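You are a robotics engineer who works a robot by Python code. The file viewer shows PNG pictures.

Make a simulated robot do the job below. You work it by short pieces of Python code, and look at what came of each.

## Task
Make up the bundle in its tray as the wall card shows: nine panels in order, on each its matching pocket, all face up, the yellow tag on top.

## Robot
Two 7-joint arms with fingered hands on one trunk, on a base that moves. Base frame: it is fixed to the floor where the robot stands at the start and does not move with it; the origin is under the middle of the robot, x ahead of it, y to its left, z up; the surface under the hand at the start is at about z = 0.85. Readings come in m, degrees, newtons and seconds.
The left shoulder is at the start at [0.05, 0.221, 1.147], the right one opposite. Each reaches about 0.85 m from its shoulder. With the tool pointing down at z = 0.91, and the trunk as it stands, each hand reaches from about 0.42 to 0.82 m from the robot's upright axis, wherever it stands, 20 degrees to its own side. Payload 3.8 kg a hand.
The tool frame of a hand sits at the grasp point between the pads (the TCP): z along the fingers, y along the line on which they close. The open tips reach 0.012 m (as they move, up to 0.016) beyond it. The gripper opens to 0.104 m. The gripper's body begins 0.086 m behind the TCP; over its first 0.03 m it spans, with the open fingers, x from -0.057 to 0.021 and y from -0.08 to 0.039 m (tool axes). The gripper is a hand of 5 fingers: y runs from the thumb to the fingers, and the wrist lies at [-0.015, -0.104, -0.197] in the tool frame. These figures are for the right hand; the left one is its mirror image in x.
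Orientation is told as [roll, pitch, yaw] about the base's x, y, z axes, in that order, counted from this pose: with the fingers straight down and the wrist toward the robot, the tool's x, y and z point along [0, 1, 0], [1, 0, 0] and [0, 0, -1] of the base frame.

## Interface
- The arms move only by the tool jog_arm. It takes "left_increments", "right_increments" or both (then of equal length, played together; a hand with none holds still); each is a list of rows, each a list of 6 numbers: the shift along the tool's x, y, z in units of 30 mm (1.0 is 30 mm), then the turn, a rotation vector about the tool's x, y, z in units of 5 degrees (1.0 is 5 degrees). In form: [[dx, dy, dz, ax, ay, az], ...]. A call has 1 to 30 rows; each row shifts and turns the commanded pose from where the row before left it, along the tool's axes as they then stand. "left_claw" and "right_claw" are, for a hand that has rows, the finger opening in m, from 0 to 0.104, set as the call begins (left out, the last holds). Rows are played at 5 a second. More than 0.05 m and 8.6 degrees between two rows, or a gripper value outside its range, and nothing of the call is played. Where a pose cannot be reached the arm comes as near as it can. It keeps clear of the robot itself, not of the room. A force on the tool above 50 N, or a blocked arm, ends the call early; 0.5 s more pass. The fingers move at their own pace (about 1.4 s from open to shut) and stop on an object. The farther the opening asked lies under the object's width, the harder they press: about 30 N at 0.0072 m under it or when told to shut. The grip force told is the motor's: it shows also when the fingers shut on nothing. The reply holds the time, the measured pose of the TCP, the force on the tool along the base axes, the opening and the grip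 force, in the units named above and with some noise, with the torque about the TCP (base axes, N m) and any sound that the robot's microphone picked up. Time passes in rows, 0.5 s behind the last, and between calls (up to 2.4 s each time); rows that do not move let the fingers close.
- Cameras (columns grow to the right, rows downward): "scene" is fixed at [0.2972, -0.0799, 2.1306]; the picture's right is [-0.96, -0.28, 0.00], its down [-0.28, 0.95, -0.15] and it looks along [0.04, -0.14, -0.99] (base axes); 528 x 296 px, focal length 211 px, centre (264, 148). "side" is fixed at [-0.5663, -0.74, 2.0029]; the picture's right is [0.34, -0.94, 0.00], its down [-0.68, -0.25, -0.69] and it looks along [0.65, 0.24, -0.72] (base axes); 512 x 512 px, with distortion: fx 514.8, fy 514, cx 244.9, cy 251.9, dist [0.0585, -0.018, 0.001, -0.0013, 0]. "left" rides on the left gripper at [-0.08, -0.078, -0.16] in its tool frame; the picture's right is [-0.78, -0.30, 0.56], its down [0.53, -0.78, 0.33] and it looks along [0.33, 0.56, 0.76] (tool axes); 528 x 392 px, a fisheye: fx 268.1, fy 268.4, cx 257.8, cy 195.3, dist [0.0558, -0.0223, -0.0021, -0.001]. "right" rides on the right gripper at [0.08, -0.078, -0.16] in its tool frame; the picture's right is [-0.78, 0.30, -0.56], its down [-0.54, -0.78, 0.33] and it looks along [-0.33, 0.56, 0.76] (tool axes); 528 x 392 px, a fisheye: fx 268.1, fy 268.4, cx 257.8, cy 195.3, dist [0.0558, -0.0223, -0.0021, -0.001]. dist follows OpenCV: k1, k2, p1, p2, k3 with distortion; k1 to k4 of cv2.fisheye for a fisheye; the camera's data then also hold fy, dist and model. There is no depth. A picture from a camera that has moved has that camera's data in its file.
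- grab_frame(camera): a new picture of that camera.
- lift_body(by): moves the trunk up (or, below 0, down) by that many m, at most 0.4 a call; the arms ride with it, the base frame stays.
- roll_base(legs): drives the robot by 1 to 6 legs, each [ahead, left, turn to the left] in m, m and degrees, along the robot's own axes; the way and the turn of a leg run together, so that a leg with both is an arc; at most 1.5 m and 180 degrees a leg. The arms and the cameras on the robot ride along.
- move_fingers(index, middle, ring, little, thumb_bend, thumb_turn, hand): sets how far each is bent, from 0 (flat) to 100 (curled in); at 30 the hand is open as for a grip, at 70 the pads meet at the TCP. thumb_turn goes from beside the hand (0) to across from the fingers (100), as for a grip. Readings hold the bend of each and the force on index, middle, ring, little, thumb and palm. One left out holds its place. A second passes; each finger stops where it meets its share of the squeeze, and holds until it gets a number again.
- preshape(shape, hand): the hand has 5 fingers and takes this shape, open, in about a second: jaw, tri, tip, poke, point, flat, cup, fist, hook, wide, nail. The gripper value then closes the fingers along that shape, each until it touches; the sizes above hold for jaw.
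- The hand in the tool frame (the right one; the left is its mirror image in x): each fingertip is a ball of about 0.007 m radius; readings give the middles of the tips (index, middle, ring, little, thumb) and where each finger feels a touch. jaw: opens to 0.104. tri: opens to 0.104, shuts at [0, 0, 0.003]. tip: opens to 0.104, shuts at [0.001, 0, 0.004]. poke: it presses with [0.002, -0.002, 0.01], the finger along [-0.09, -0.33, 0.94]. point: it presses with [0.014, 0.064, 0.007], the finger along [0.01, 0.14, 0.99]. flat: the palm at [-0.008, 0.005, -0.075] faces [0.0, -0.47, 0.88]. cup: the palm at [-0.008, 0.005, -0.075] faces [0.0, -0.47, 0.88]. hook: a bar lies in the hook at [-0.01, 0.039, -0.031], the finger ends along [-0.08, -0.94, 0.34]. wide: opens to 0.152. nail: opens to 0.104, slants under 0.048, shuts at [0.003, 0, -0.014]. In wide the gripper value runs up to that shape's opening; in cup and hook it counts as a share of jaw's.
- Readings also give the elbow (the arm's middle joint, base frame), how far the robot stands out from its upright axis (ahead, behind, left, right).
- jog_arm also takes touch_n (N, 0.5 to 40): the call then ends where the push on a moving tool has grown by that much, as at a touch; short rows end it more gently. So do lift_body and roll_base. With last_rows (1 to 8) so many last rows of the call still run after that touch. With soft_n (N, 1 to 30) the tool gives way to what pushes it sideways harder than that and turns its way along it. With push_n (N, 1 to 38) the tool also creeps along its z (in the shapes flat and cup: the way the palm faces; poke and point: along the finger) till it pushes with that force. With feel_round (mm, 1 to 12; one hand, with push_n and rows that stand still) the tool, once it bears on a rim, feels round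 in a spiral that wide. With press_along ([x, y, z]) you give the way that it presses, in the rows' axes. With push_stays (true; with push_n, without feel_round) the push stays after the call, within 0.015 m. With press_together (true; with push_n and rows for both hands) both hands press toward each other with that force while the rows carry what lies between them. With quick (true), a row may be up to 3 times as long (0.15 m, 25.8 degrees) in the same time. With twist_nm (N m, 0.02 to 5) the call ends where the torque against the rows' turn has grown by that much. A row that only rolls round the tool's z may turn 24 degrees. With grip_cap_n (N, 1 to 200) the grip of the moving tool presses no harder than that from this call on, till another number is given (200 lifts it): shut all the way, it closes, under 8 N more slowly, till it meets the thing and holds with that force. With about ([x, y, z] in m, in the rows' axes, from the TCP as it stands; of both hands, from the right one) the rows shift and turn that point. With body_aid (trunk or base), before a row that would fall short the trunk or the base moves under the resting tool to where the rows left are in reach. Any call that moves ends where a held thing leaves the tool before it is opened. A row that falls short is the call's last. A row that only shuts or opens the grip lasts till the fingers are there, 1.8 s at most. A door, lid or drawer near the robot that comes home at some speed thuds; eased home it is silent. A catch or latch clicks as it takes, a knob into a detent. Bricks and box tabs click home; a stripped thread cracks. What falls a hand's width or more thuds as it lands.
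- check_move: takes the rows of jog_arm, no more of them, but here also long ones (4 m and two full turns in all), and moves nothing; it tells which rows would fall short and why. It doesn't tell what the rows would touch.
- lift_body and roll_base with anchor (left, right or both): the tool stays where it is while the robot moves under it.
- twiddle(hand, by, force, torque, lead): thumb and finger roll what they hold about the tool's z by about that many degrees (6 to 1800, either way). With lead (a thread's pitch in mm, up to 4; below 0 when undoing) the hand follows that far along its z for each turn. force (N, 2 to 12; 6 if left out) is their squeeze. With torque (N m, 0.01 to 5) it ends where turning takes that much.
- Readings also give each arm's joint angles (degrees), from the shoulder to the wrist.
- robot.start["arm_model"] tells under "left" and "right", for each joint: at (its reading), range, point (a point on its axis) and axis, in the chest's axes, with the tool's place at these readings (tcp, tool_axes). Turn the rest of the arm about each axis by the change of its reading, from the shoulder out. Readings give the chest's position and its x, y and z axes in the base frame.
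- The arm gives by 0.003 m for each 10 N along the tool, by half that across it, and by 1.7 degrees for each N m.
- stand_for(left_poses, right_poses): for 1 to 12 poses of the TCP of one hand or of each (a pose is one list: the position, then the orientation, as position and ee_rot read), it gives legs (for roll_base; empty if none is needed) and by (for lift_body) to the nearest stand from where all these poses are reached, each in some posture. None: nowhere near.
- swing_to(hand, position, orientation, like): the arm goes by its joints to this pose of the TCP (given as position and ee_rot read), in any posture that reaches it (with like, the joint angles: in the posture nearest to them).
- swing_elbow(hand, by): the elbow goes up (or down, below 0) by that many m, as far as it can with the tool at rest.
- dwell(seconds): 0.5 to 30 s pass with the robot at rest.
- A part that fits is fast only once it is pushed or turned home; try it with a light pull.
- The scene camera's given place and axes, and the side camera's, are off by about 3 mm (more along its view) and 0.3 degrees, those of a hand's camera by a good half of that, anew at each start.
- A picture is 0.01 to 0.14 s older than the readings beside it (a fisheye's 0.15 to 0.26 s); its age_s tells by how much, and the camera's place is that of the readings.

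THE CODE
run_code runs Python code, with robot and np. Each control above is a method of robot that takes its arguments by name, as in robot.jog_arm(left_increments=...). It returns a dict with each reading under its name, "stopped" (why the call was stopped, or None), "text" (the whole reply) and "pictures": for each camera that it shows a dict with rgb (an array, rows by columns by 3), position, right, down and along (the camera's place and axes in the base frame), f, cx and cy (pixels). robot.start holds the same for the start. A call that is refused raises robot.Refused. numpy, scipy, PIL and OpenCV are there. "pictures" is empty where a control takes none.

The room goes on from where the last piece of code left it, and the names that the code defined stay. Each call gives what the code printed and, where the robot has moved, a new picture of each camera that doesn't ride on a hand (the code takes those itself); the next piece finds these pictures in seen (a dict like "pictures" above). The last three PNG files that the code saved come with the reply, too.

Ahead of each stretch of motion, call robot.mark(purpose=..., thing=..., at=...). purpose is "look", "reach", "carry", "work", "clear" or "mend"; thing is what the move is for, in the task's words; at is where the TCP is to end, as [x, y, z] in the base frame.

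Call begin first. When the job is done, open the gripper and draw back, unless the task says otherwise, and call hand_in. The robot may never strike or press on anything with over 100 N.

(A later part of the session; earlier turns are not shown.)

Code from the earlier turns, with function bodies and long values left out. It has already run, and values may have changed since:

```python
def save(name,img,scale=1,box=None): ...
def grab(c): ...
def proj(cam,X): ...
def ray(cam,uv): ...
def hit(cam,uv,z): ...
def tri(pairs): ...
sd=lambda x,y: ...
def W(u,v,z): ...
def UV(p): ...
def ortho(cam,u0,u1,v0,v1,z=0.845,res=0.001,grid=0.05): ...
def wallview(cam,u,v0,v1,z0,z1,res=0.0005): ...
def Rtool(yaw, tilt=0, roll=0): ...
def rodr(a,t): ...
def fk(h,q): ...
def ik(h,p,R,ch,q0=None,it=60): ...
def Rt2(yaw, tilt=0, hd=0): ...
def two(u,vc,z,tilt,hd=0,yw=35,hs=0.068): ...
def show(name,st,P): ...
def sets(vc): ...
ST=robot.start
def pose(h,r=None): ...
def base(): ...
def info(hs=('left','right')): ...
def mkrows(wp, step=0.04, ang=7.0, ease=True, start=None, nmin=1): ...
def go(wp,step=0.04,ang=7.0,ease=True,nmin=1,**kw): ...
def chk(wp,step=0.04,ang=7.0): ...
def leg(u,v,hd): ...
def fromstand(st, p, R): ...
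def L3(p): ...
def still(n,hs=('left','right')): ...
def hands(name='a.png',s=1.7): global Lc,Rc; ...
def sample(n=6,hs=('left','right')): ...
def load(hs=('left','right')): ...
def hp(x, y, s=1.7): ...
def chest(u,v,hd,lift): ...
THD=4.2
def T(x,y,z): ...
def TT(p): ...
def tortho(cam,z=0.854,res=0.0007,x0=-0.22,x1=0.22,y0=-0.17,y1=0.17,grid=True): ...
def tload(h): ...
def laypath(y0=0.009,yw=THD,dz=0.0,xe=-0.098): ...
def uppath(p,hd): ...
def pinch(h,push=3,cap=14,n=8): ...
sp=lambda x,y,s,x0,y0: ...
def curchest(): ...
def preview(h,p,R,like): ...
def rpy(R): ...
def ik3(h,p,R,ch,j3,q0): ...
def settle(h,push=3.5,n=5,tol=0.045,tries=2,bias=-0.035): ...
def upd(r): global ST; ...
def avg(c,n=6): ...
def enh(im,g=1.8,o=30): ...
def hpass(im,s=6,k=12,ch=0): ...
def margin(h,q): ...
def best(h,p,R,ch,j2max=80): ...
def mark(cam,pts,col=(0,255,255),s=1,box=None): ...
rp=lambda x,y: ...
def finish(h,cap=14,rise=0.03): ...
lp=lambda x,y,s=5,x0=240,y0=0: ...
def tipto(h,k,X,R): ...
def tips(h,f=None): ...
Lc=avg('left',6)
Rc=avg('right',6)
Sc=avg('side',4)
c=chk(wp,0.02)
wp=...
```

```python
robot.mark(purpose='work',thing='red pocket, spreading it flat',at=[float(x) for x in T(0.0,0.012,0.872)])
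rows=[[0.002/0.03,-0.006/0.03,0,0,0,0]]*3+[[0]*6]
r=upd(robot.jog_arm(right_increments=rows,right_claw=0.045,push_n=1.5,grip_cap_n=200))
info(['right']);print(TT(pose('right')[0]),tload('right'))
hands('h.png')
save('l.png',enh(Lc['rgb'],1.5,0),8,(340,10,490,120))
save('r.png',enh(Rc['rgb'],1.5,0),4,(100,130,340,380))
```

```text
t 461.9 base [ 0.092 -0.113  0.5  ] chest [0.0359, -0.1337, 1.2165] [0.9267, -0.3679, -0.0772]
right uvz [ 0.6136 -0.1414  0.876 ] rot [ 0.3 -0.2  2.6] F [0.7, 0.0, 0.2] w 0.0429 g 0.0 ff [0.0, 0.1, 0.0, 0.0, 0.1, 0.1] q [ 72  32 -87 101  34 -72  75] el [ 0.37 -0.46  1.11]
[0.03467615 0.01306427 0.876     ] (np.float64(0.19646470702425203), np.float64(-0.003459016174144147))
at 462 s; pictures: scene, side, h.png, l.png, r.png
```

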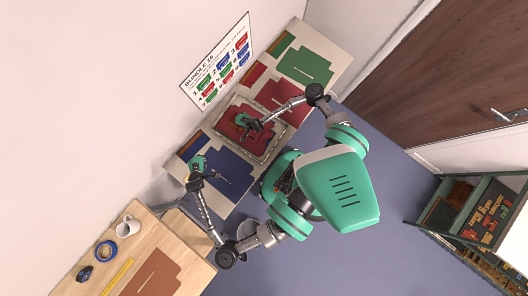

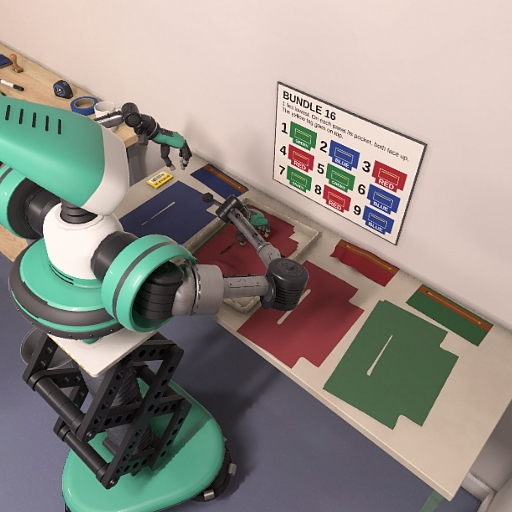

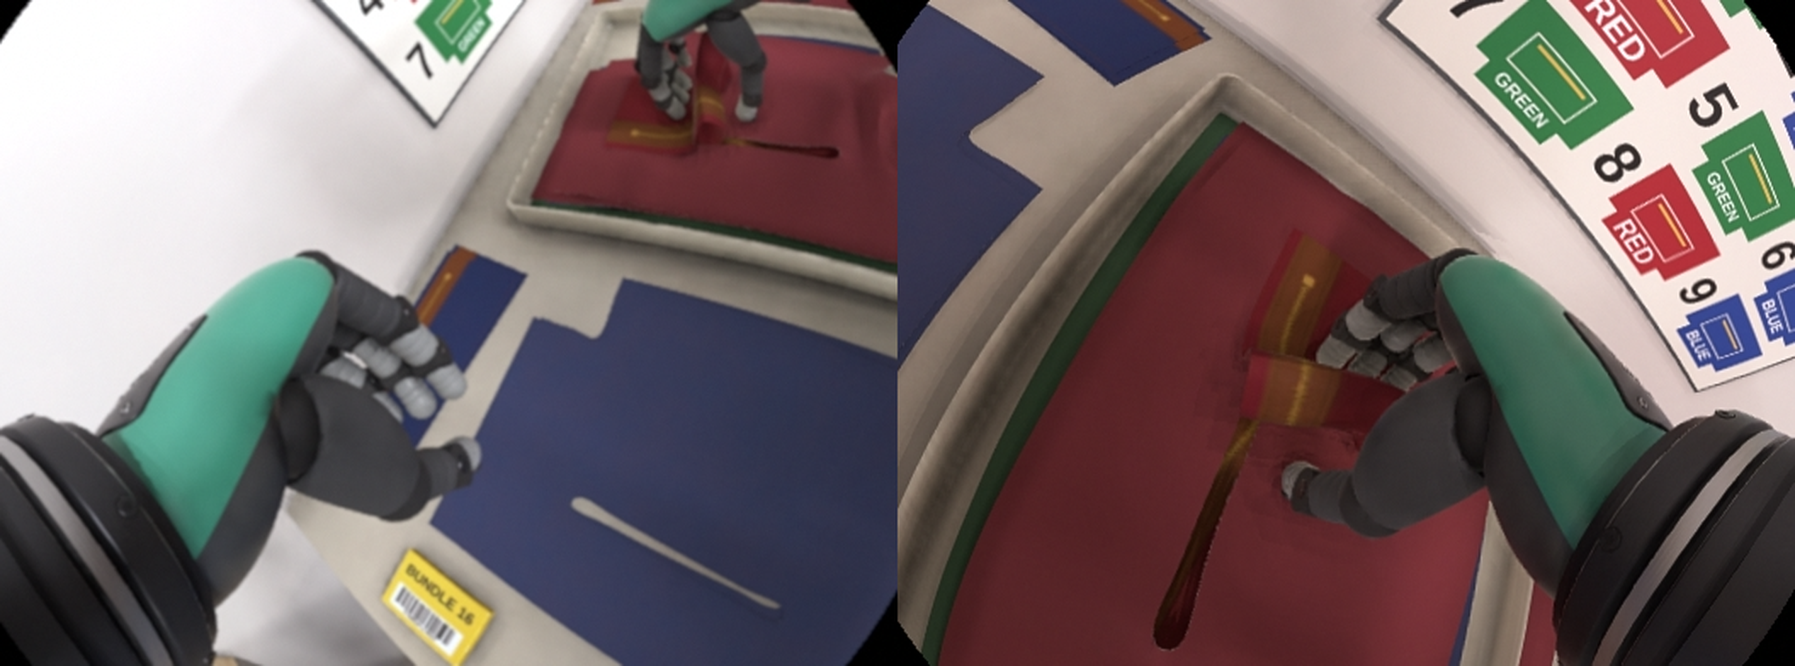

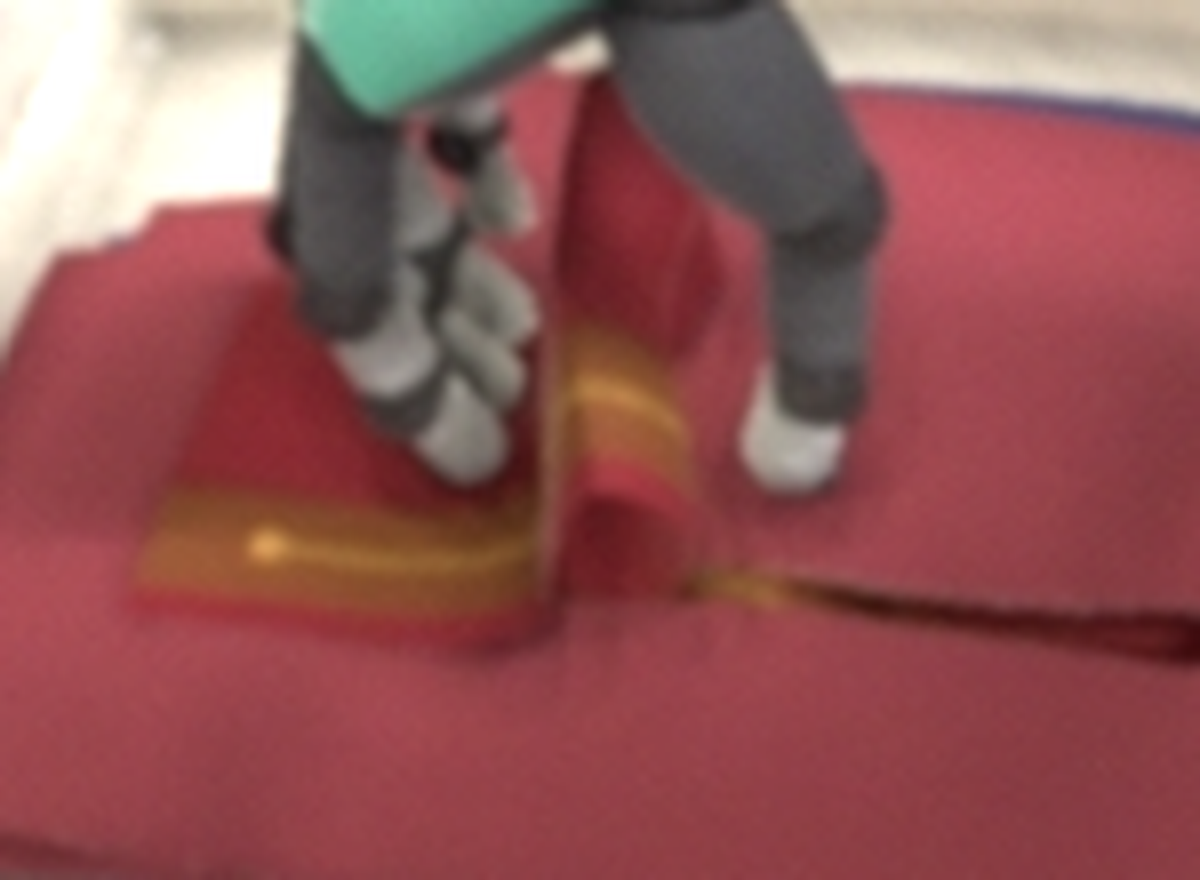

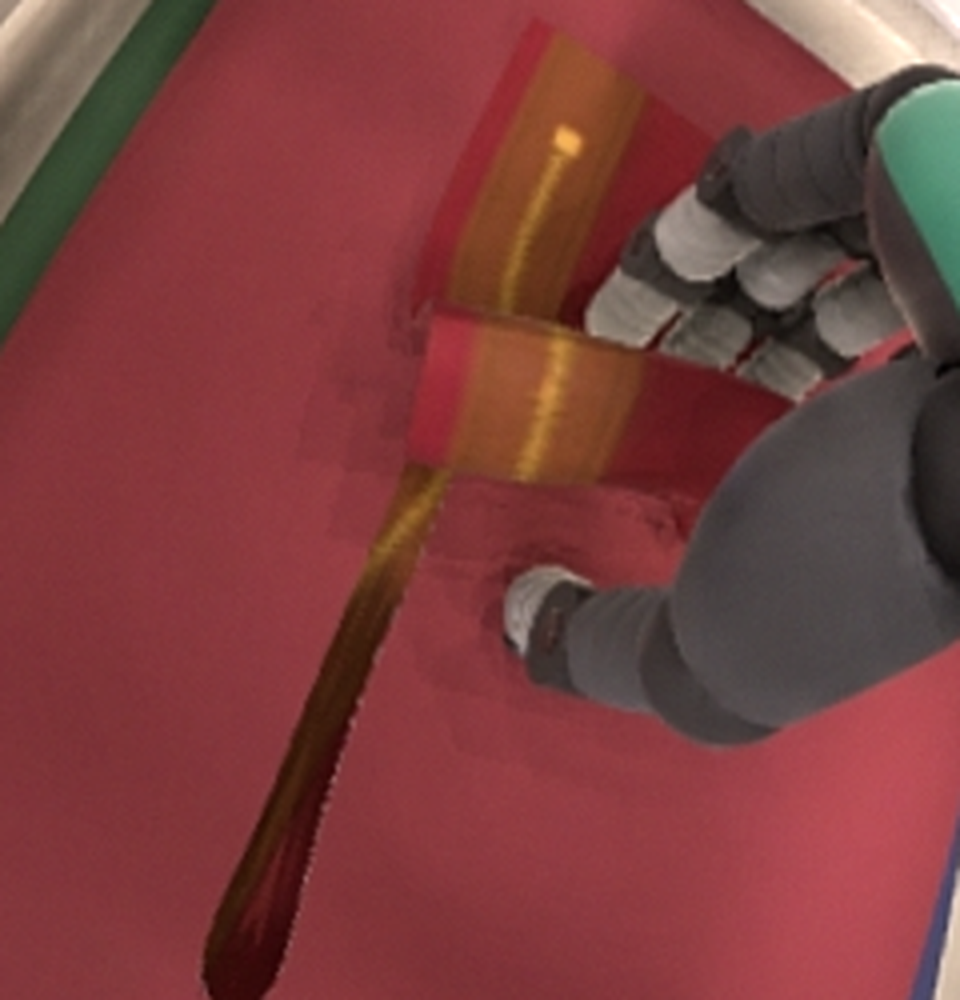

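```python
L8=lambda x,y:lp(x,y,8,340,10)
R4=lambda x,y:(Rc,(100+(x+.5)/4-.5,130+(y+.5)/4-.5))
Lc=avg('left',6);Rc=avg('right',6);Sc=avg('side',4)
for a,b in [((610,495),(424,370)),((600,385),(552,380)),((265,545),(567,140))]:
    p,e=tri([L8(*a),R4(*b)]);print(np.round(TT(p),3),np.round(e,1))
for px in [(130,595),(555,620),(690,590),(720,300),(680,360)]: print(px,np.round(TT(hit(*L8(*px),0.868)),3))
print(tips('right'))
save('l.png',enh(Lc['rgb'],2.0,0),14,(385,15,450,100))
save('s.png',enh(Sc['rgb'],1.6,0),8,(190,190,310,280))
```

```text
[0.023 0.057 0.901] [[ 1.2  0.6]
 [ 1.8 -2.3]]
[0.027 0.042 0.911] [[ 0.7  0.5]
 [ 1.3 -1.4]]
[0.099 0.04  0.867] [[ 0.1  0.1]
 [ 0.2 -0.1]]
(130, 595) [0.122 0.056 0.868]
(555, 620) [0.04  0.055 0.868]
(690, 590) [0.018 0.045 0.868]
(720, 300) [ 0.024 -0.031  0.868]
(680, 360) [ 0.029 -0.013  0.868]
[array([ 0.6422, -0.1341,  0.8722]), array([ 0.6444, -0.1517,  0.8725]), array([ 0.645 , -0.1668,  0.8762]), array([ 0.6479, -0.1829,  0.8887]), array([ 0.5825, -0.1427,  0.8731])]
at 462 s; pictures: l.png, s.png
```

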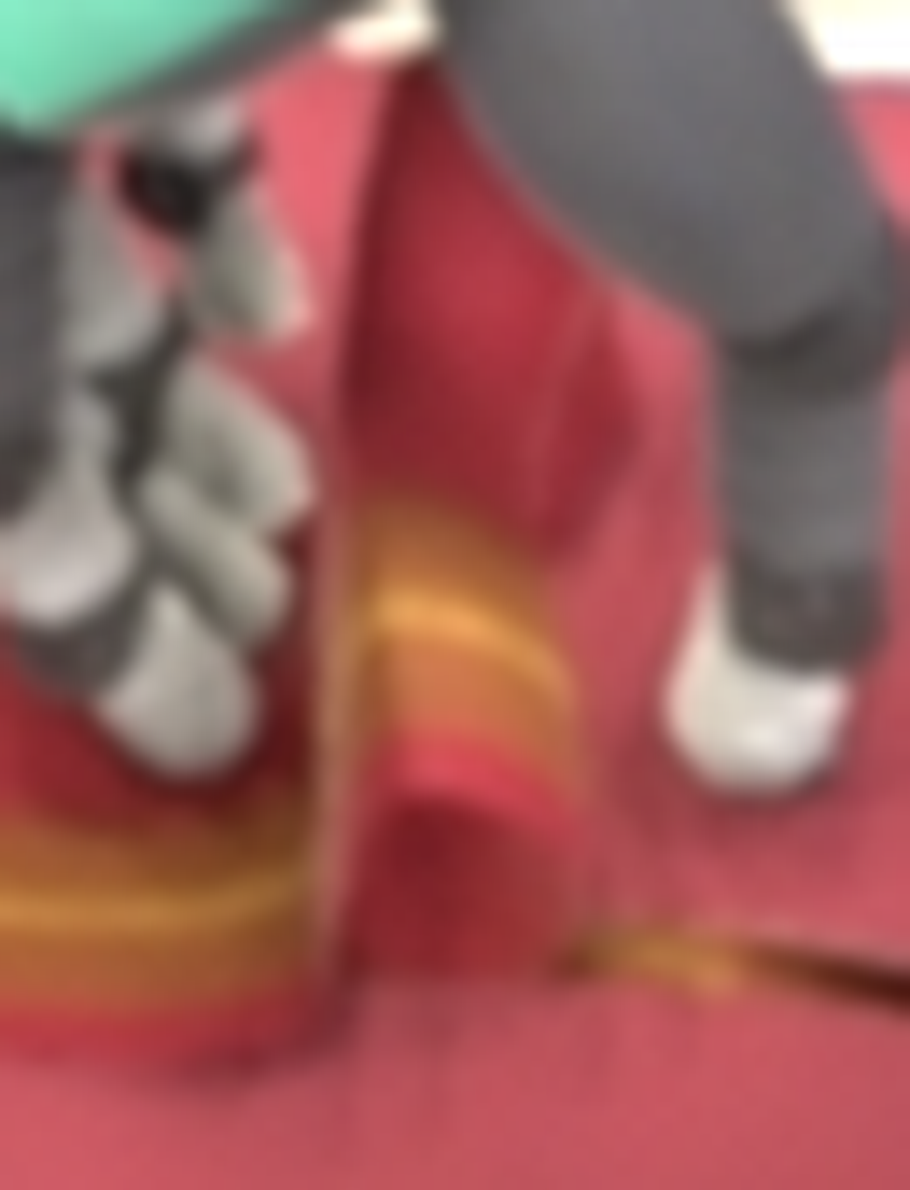

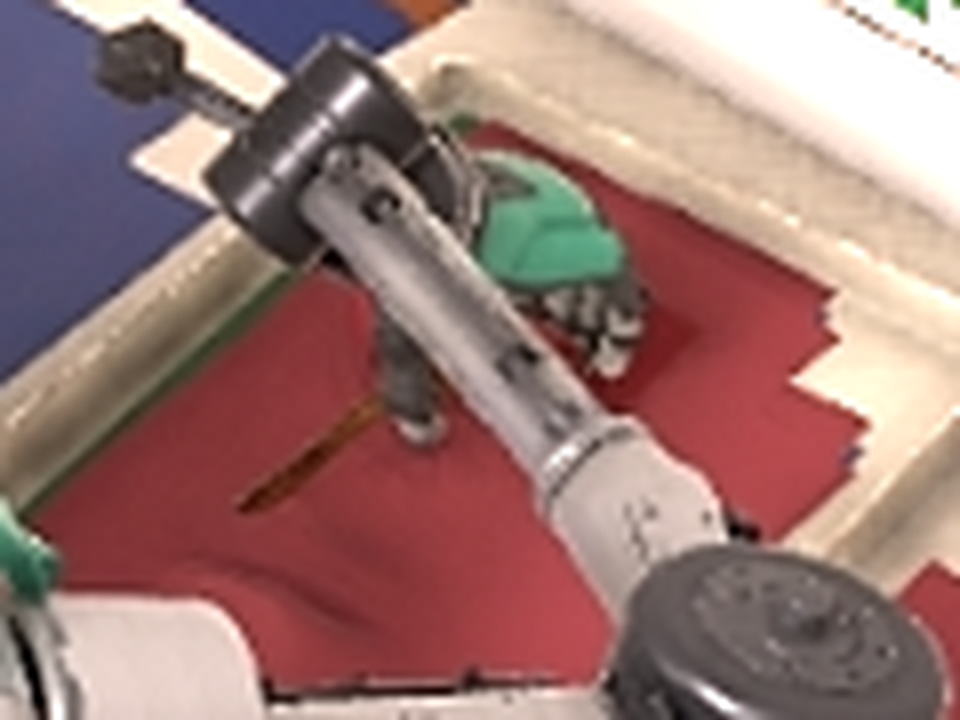

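```python
robot.mark(purpose='mend',thing='red pocket, rolled near end',at=[float(x) for x in T(-0.085,0.01,0.925)])
go({'right':[(T(0.030,0.011,0.891),Rtool(THD-1,0.5))]},step=0.02)
upd(robot.jog_arm(**still(1,['right']),right_claw=0.0,grip_cap_n=9))
print(ST['right_gripper_width'],ST['right_grasp_force'])
if ST['right_grasp_force']<6: upd(robot.jog_arm(**still(2,['right'])))
print(ST['right_gripper_width'],ST['right_grasp_force'])
go({'right':[(T(0.03,0.011,0.915),Rtool(THD-1,-3)),(T(0.0,0.011,0.93),Rtool(THD,-8)),(T(-0.08,0.011,0.928),Rtool(THD,-10))]},step=0.03)
info(['right'])
hands('h.png')
save('l.png',enh(Lc['rgb'],1.5,0),6,(340,0,528,130))
save('r.png',enh(Rc['rgb'],1.5,0),4,(100,130,340,380))
```

```text
0.0066 0.0
0.0 9.2
t 466.6 base [ 0.092 -0.113  0.5  ] chest [0.0371, -0.1345, 1.2145] [0.9266, -0.3679, -0.0779]
right uvz [ 0.4992 -0.1517  0.9279] rot [-0.   9.6  4. ] F [0.3, 0.1, -0.3] w 0.0 g 8.8 ff [0.0, 0.0, 0.0, 0.1, 0.0, 0.0] q [ 74  40 -82 123  47 -88  78] el [ 0.36 -0.5   1.13]
at 467 s; pictures: scene, side, h.png, l.png, r.png
```

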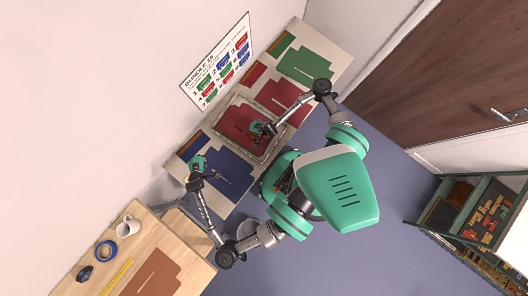

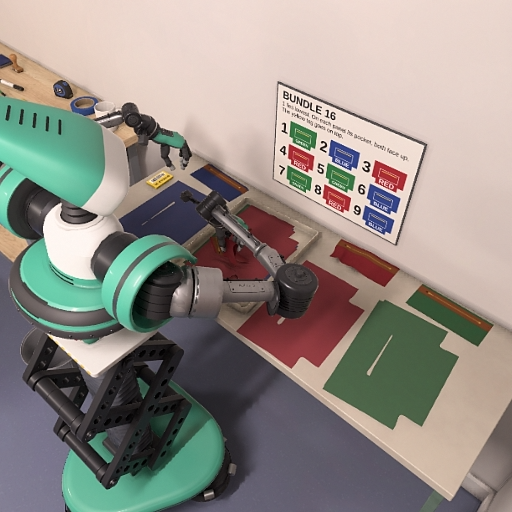

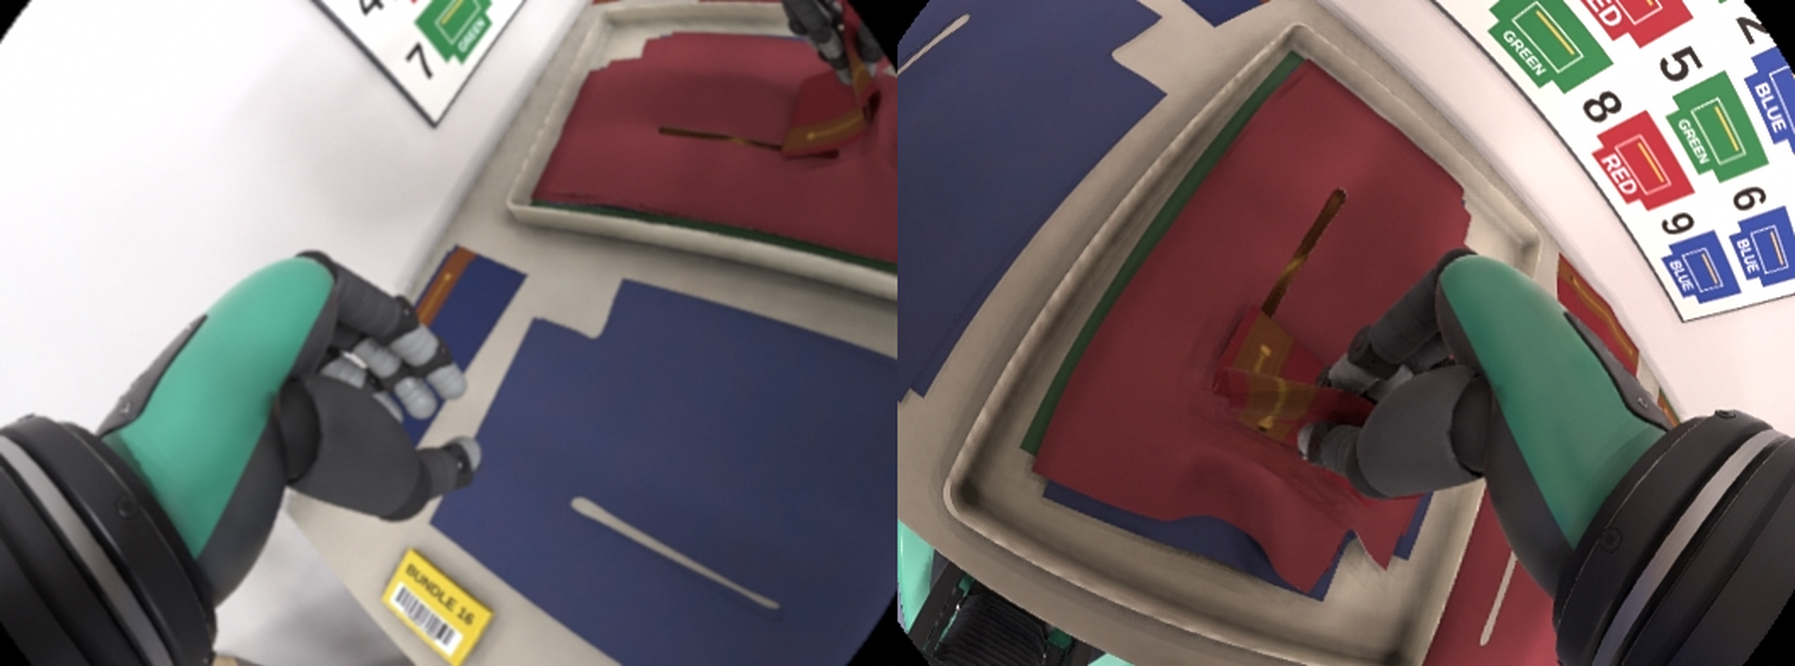

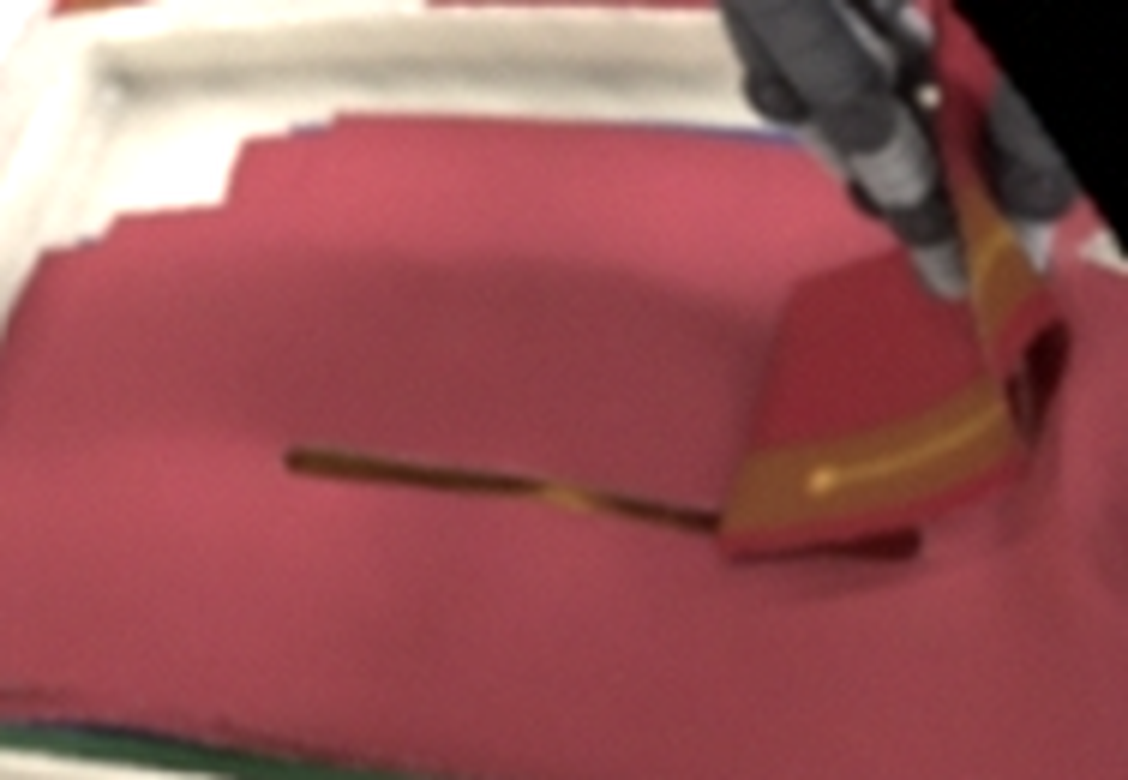

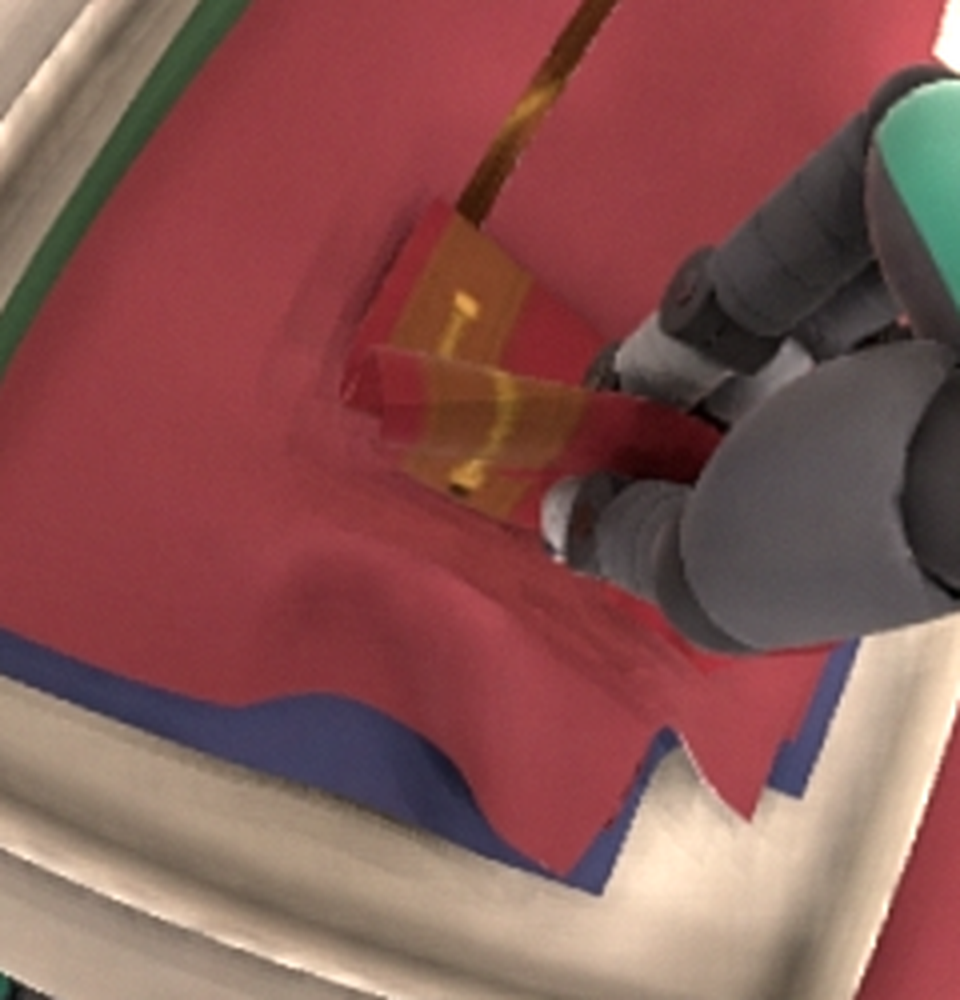

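```python
Lc=avg('left',6);Rc=avg('right',6);Sc=avg('side',6)
save('l.png',enh(Lc['rgb'],2.2,0),14,(455,20,528,100))
save('r.png',enh(Rc['rgb'],2.0,0),10,(175,170,290,305))
save('s.png',enh(Sc['rgb'],1.8,0),12,(185,210,275,290))
```

```text
at 467 s; pictures: l.png, r.png, s.png
```

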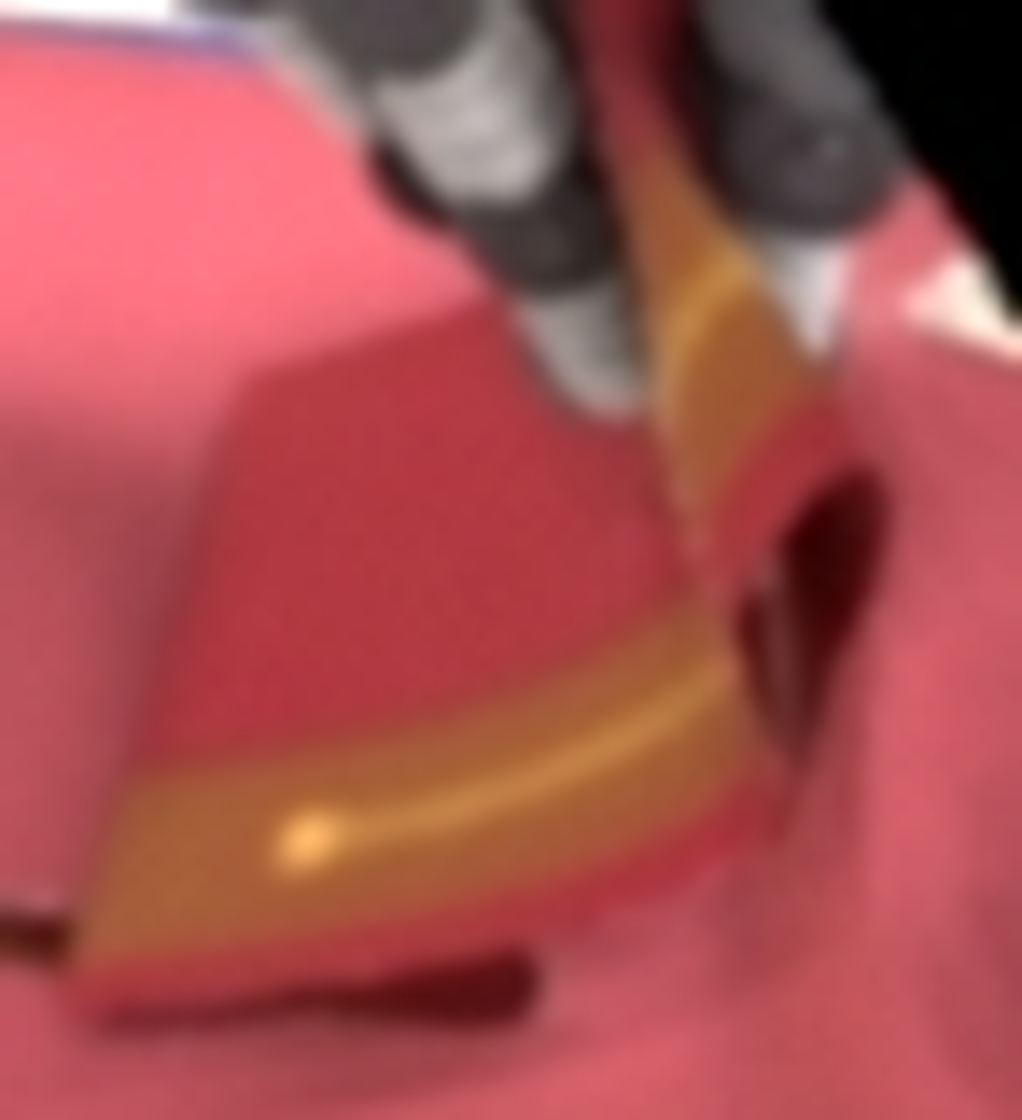

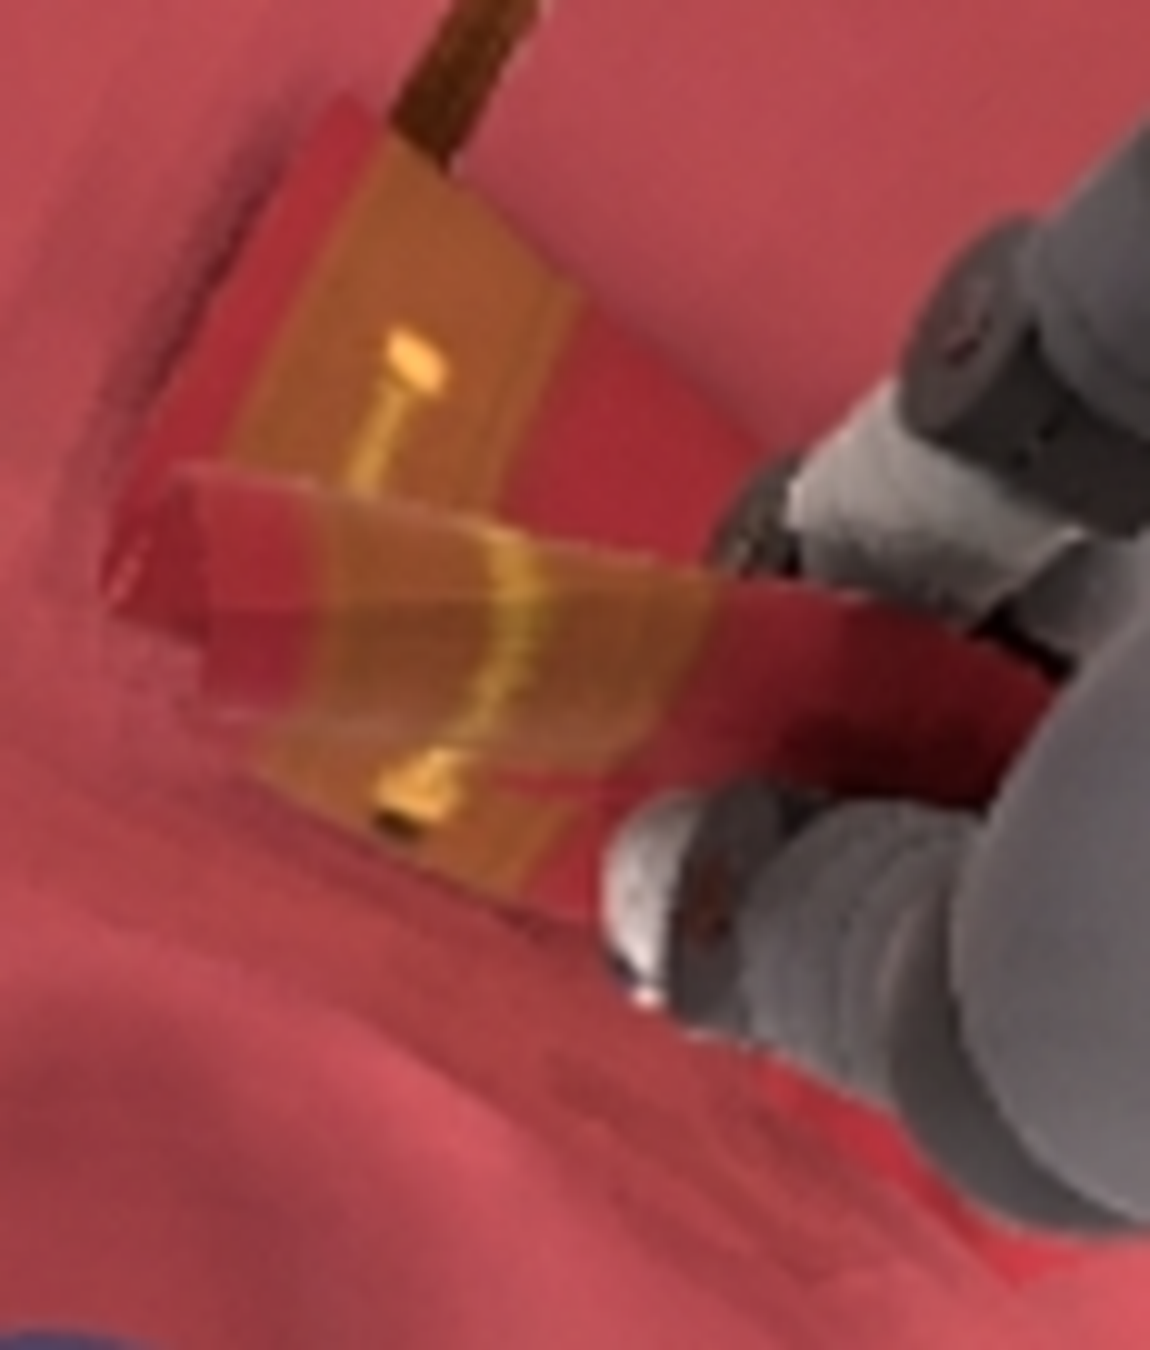

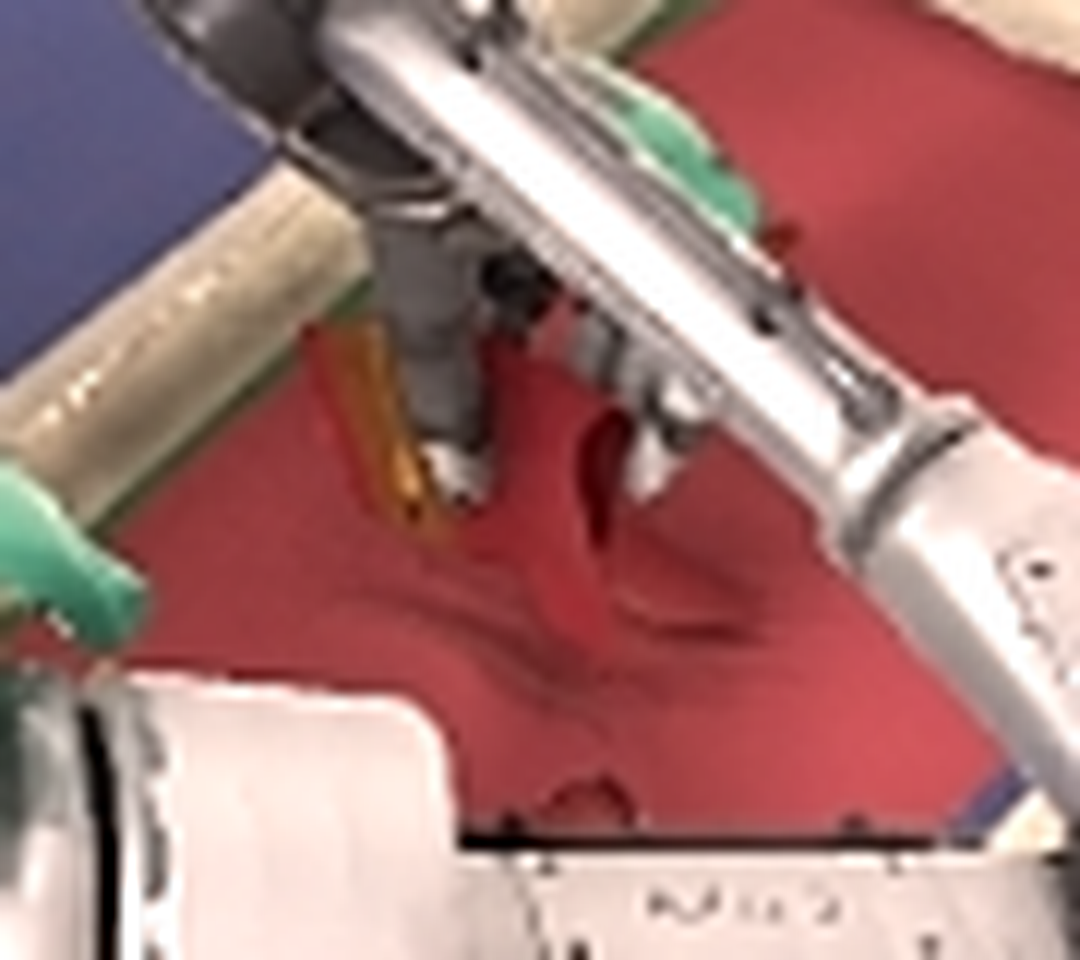

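```python
robot.mark(purpose='mend',thing='red pocket, unrolling it',at=[float(x) for x in T(-0.02,0.016,0.876)])
go({'right':[(T(-0.108,0.017,0.905),Rtool(THD,-8)),(T(-0.108,0.017,0.875),Rtool(THD,-6))]},step=0.02)
print(tload('right'))
upd(robot.jog_arm(**still(4,['right']),push_n=1.8))
info(['right']);print(TT(pose('right')[0]),tload('right'))
hands('h.png')
Sc=grab('side')
save('s.png',enh(Sc['rgb'],1.8,0),10,(175,210,285,300))
save('r.png',enh(Rc['rgb'],1.5,0),4,(100,130,340,380))
```

```text
(np.float64(-0.22438632492588828), np.float64(-0.0030370653975604726))
t 469.5 base [ 0.092 -0.113  0.5  ] chest [0.0375, -0.1344, 1.2164] [0.9267, -0.3679, -0.0764]
right uvz [ 0.4705 -0.1491  0.8748] rot [-0.1  6.1  4.4] F [0.5, 0.2, -0.8] w 0.0 g 9.0 ff [0.0, 0.0, 0.1, 0.0, 0.0, 0.1] q [ 68  40 -90 126  33 -85  84] el [ 0.34 -0.5   1.1 ]
[-0.1086207   0.01592303  0.8748    ] (np.float64(-0.7507783985436426), np.float64(-0.0064319549410098925))
at 470 s; pictures: scene, side, h.png, s.png, r.png
```

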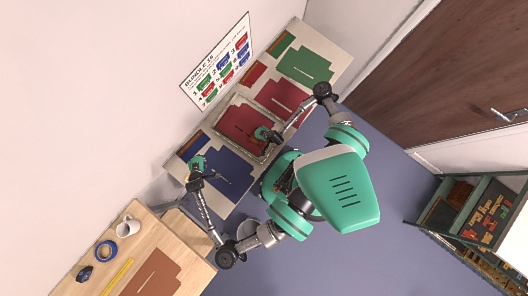

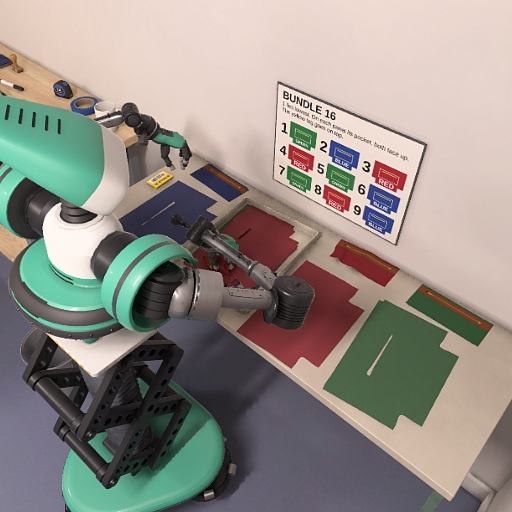

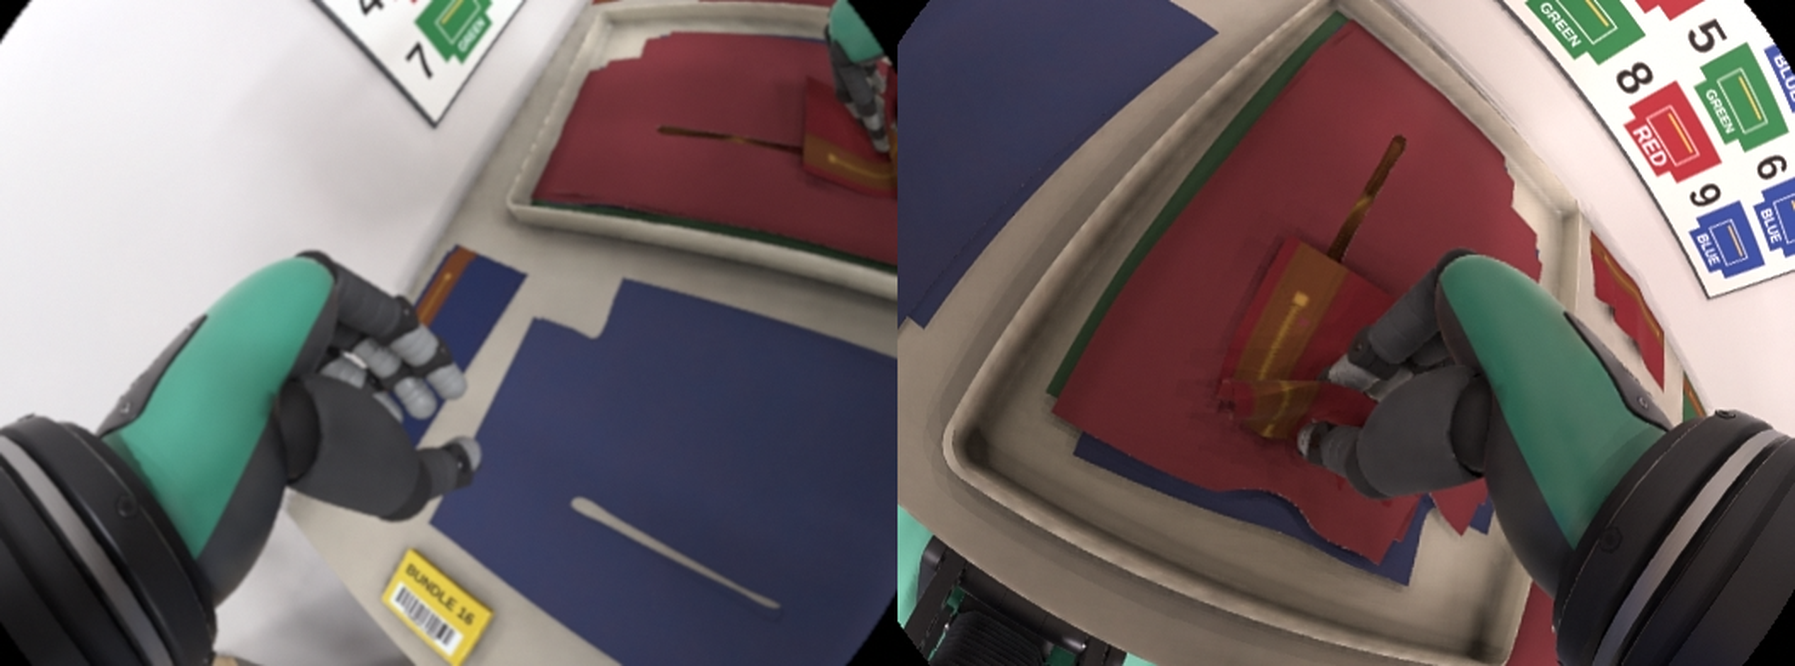

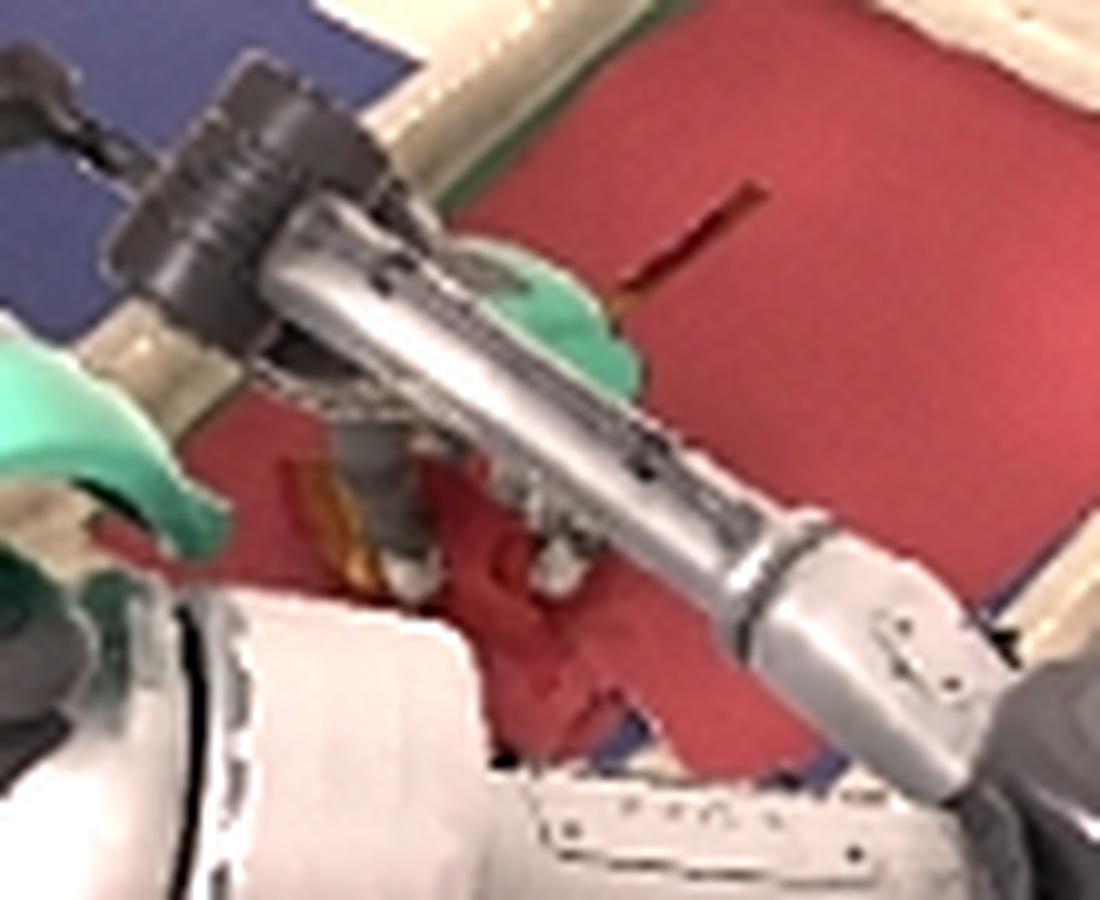

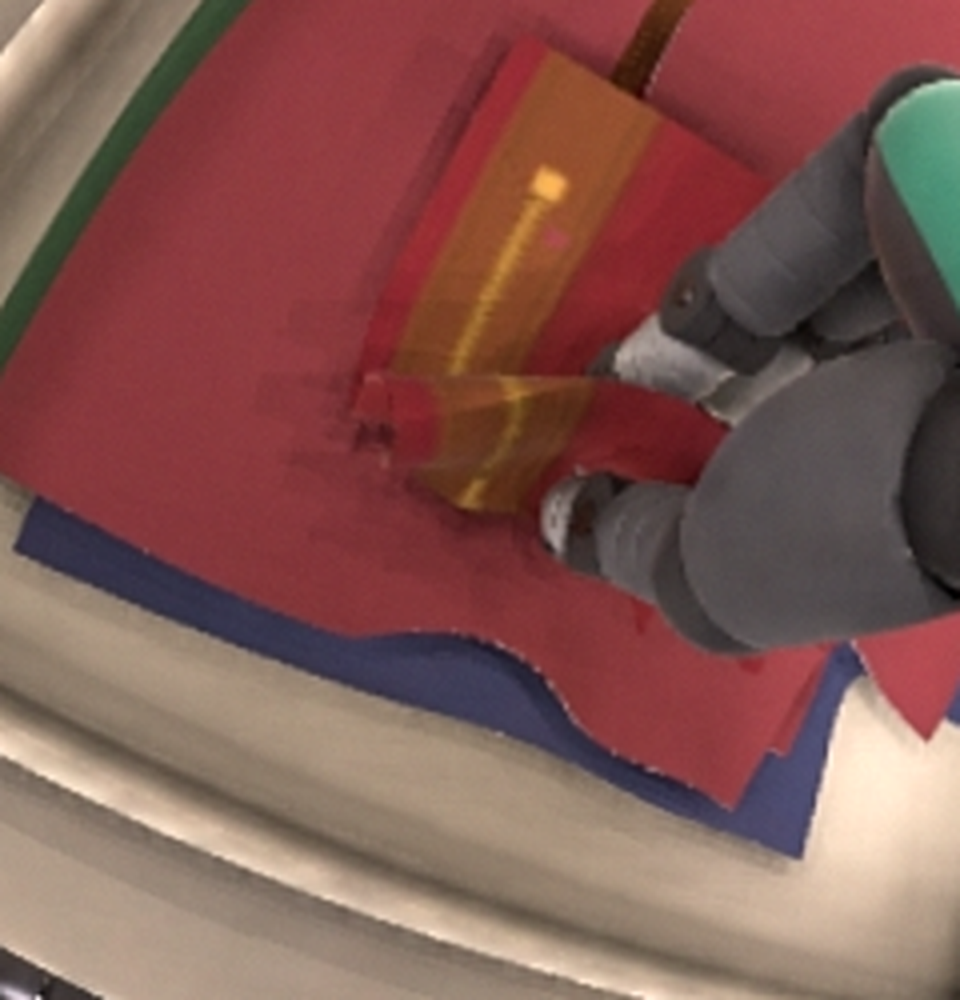

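```python
upd(robot.jog_arm(right_increments=[[0,0,0.0055/0.03,0,0,0]]+[[0]*6]*3,push_n=1.8))
info(['right']);print(TT(pose('right')[0]),tload('right'))
print([np.round(TT(W(*t)),4) for t in tips('right')])
```

```text
t 470.5 base [ 0.092 -0.113  0.5  ] chest [0.0375, -0.1344, 1.2164] [0.9267, -0.3679, -0.0764]
right uvz [ 0.4705 -0.1486  0.8707] rot [0.  6.1 4.4] F [-0.5, 0.9, 2.0] w 0.0 g 9.6 ff [0.1, 0.0, 0.0, 0.1, 0.0, 0.1] q [ 67  40 -90 126  32 -84  84] el [ 0.34 -0.5   1.1 ]
[-0.10855409  0.01636525  0.8707    ] (np.float64(1.9088513304861956), np.float64(0.0027065182711028435))
[array([-0.1076,  0.0209,  0.8666]), array([-0.1085,  0.005 ,  0.8657]), array([-0.109 , -0.011 ,  0.8692]), array([-0.1046, -0.0269,  0.8823]), array([-0.1196,  0.0155,  0.8679])]
at 471 s; pictures: scene, side
```

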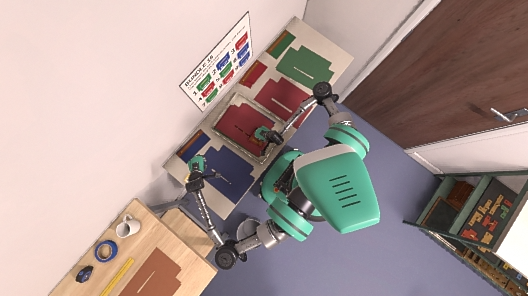

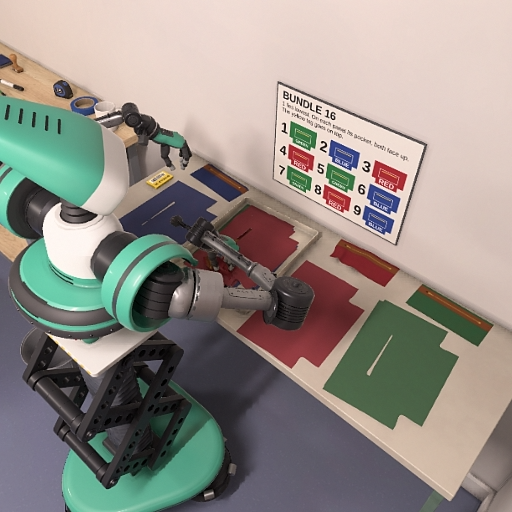

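```python
p,R=pose('right');x0=TT(p)
rows=mkrows({'right':[(T(x0[0]+0.034,x0[1]-0.005,x0[2]+0.0045),R)]},step=0.006,ease=False)
print(len(rows['right_increments']))
upd(robot.jog_arm(**rows,right_claw=0.08,push_n=1.8,grip_cap_n=200))
info(['right']);print(TT(pose('right')[0]),tload('right'))
print([np.round(TT(W(*t)),4) for t in tips('right')])
hands('h.png')
Sc=grab('side')
save('s.png',enh(Sc['rgb'],1.8,0),10,(175,210,285,300))
save('r.png',enh(Rc['rgb'],1.5,0),4,(100,110,340,380))
```

```text
6
t 472.2 base [ 0.092 -0.113  0.6  ] chest [0.0371, -0.1341, 1.2165] [0.9268, -0.3679, -0.0759]
right uvz [ 0.5047 -0.1501  0.8739] rot [-0.2  5.7  4.6] F [0.5, 0.9, 4.6] w 0.0792 g 0.1 ff [0.1, 0.0, 0.1, 0.1, 0.1, 0.0] q [ 68  40 -88 120  34 -81  80] el [ 0.35 -0.49  1.11]
[-0.07455729  0.01237557  0.8739    ] (np.float64(4.601057034157724), np.float64(-0.22754788715886543))
[array([-0.0292,  0.0189,  0.8652]), array([-0.026 ,  0.002 ,  0.8652]), array([-0.0262, -0.0152,  0.8699]), array([-0.026 , -0.0293,  0.8834]), array([-0.1234,  0.0117,  0.8756])]
at 472 s; pictures: scene, side, h.png, s.png, r.png
```

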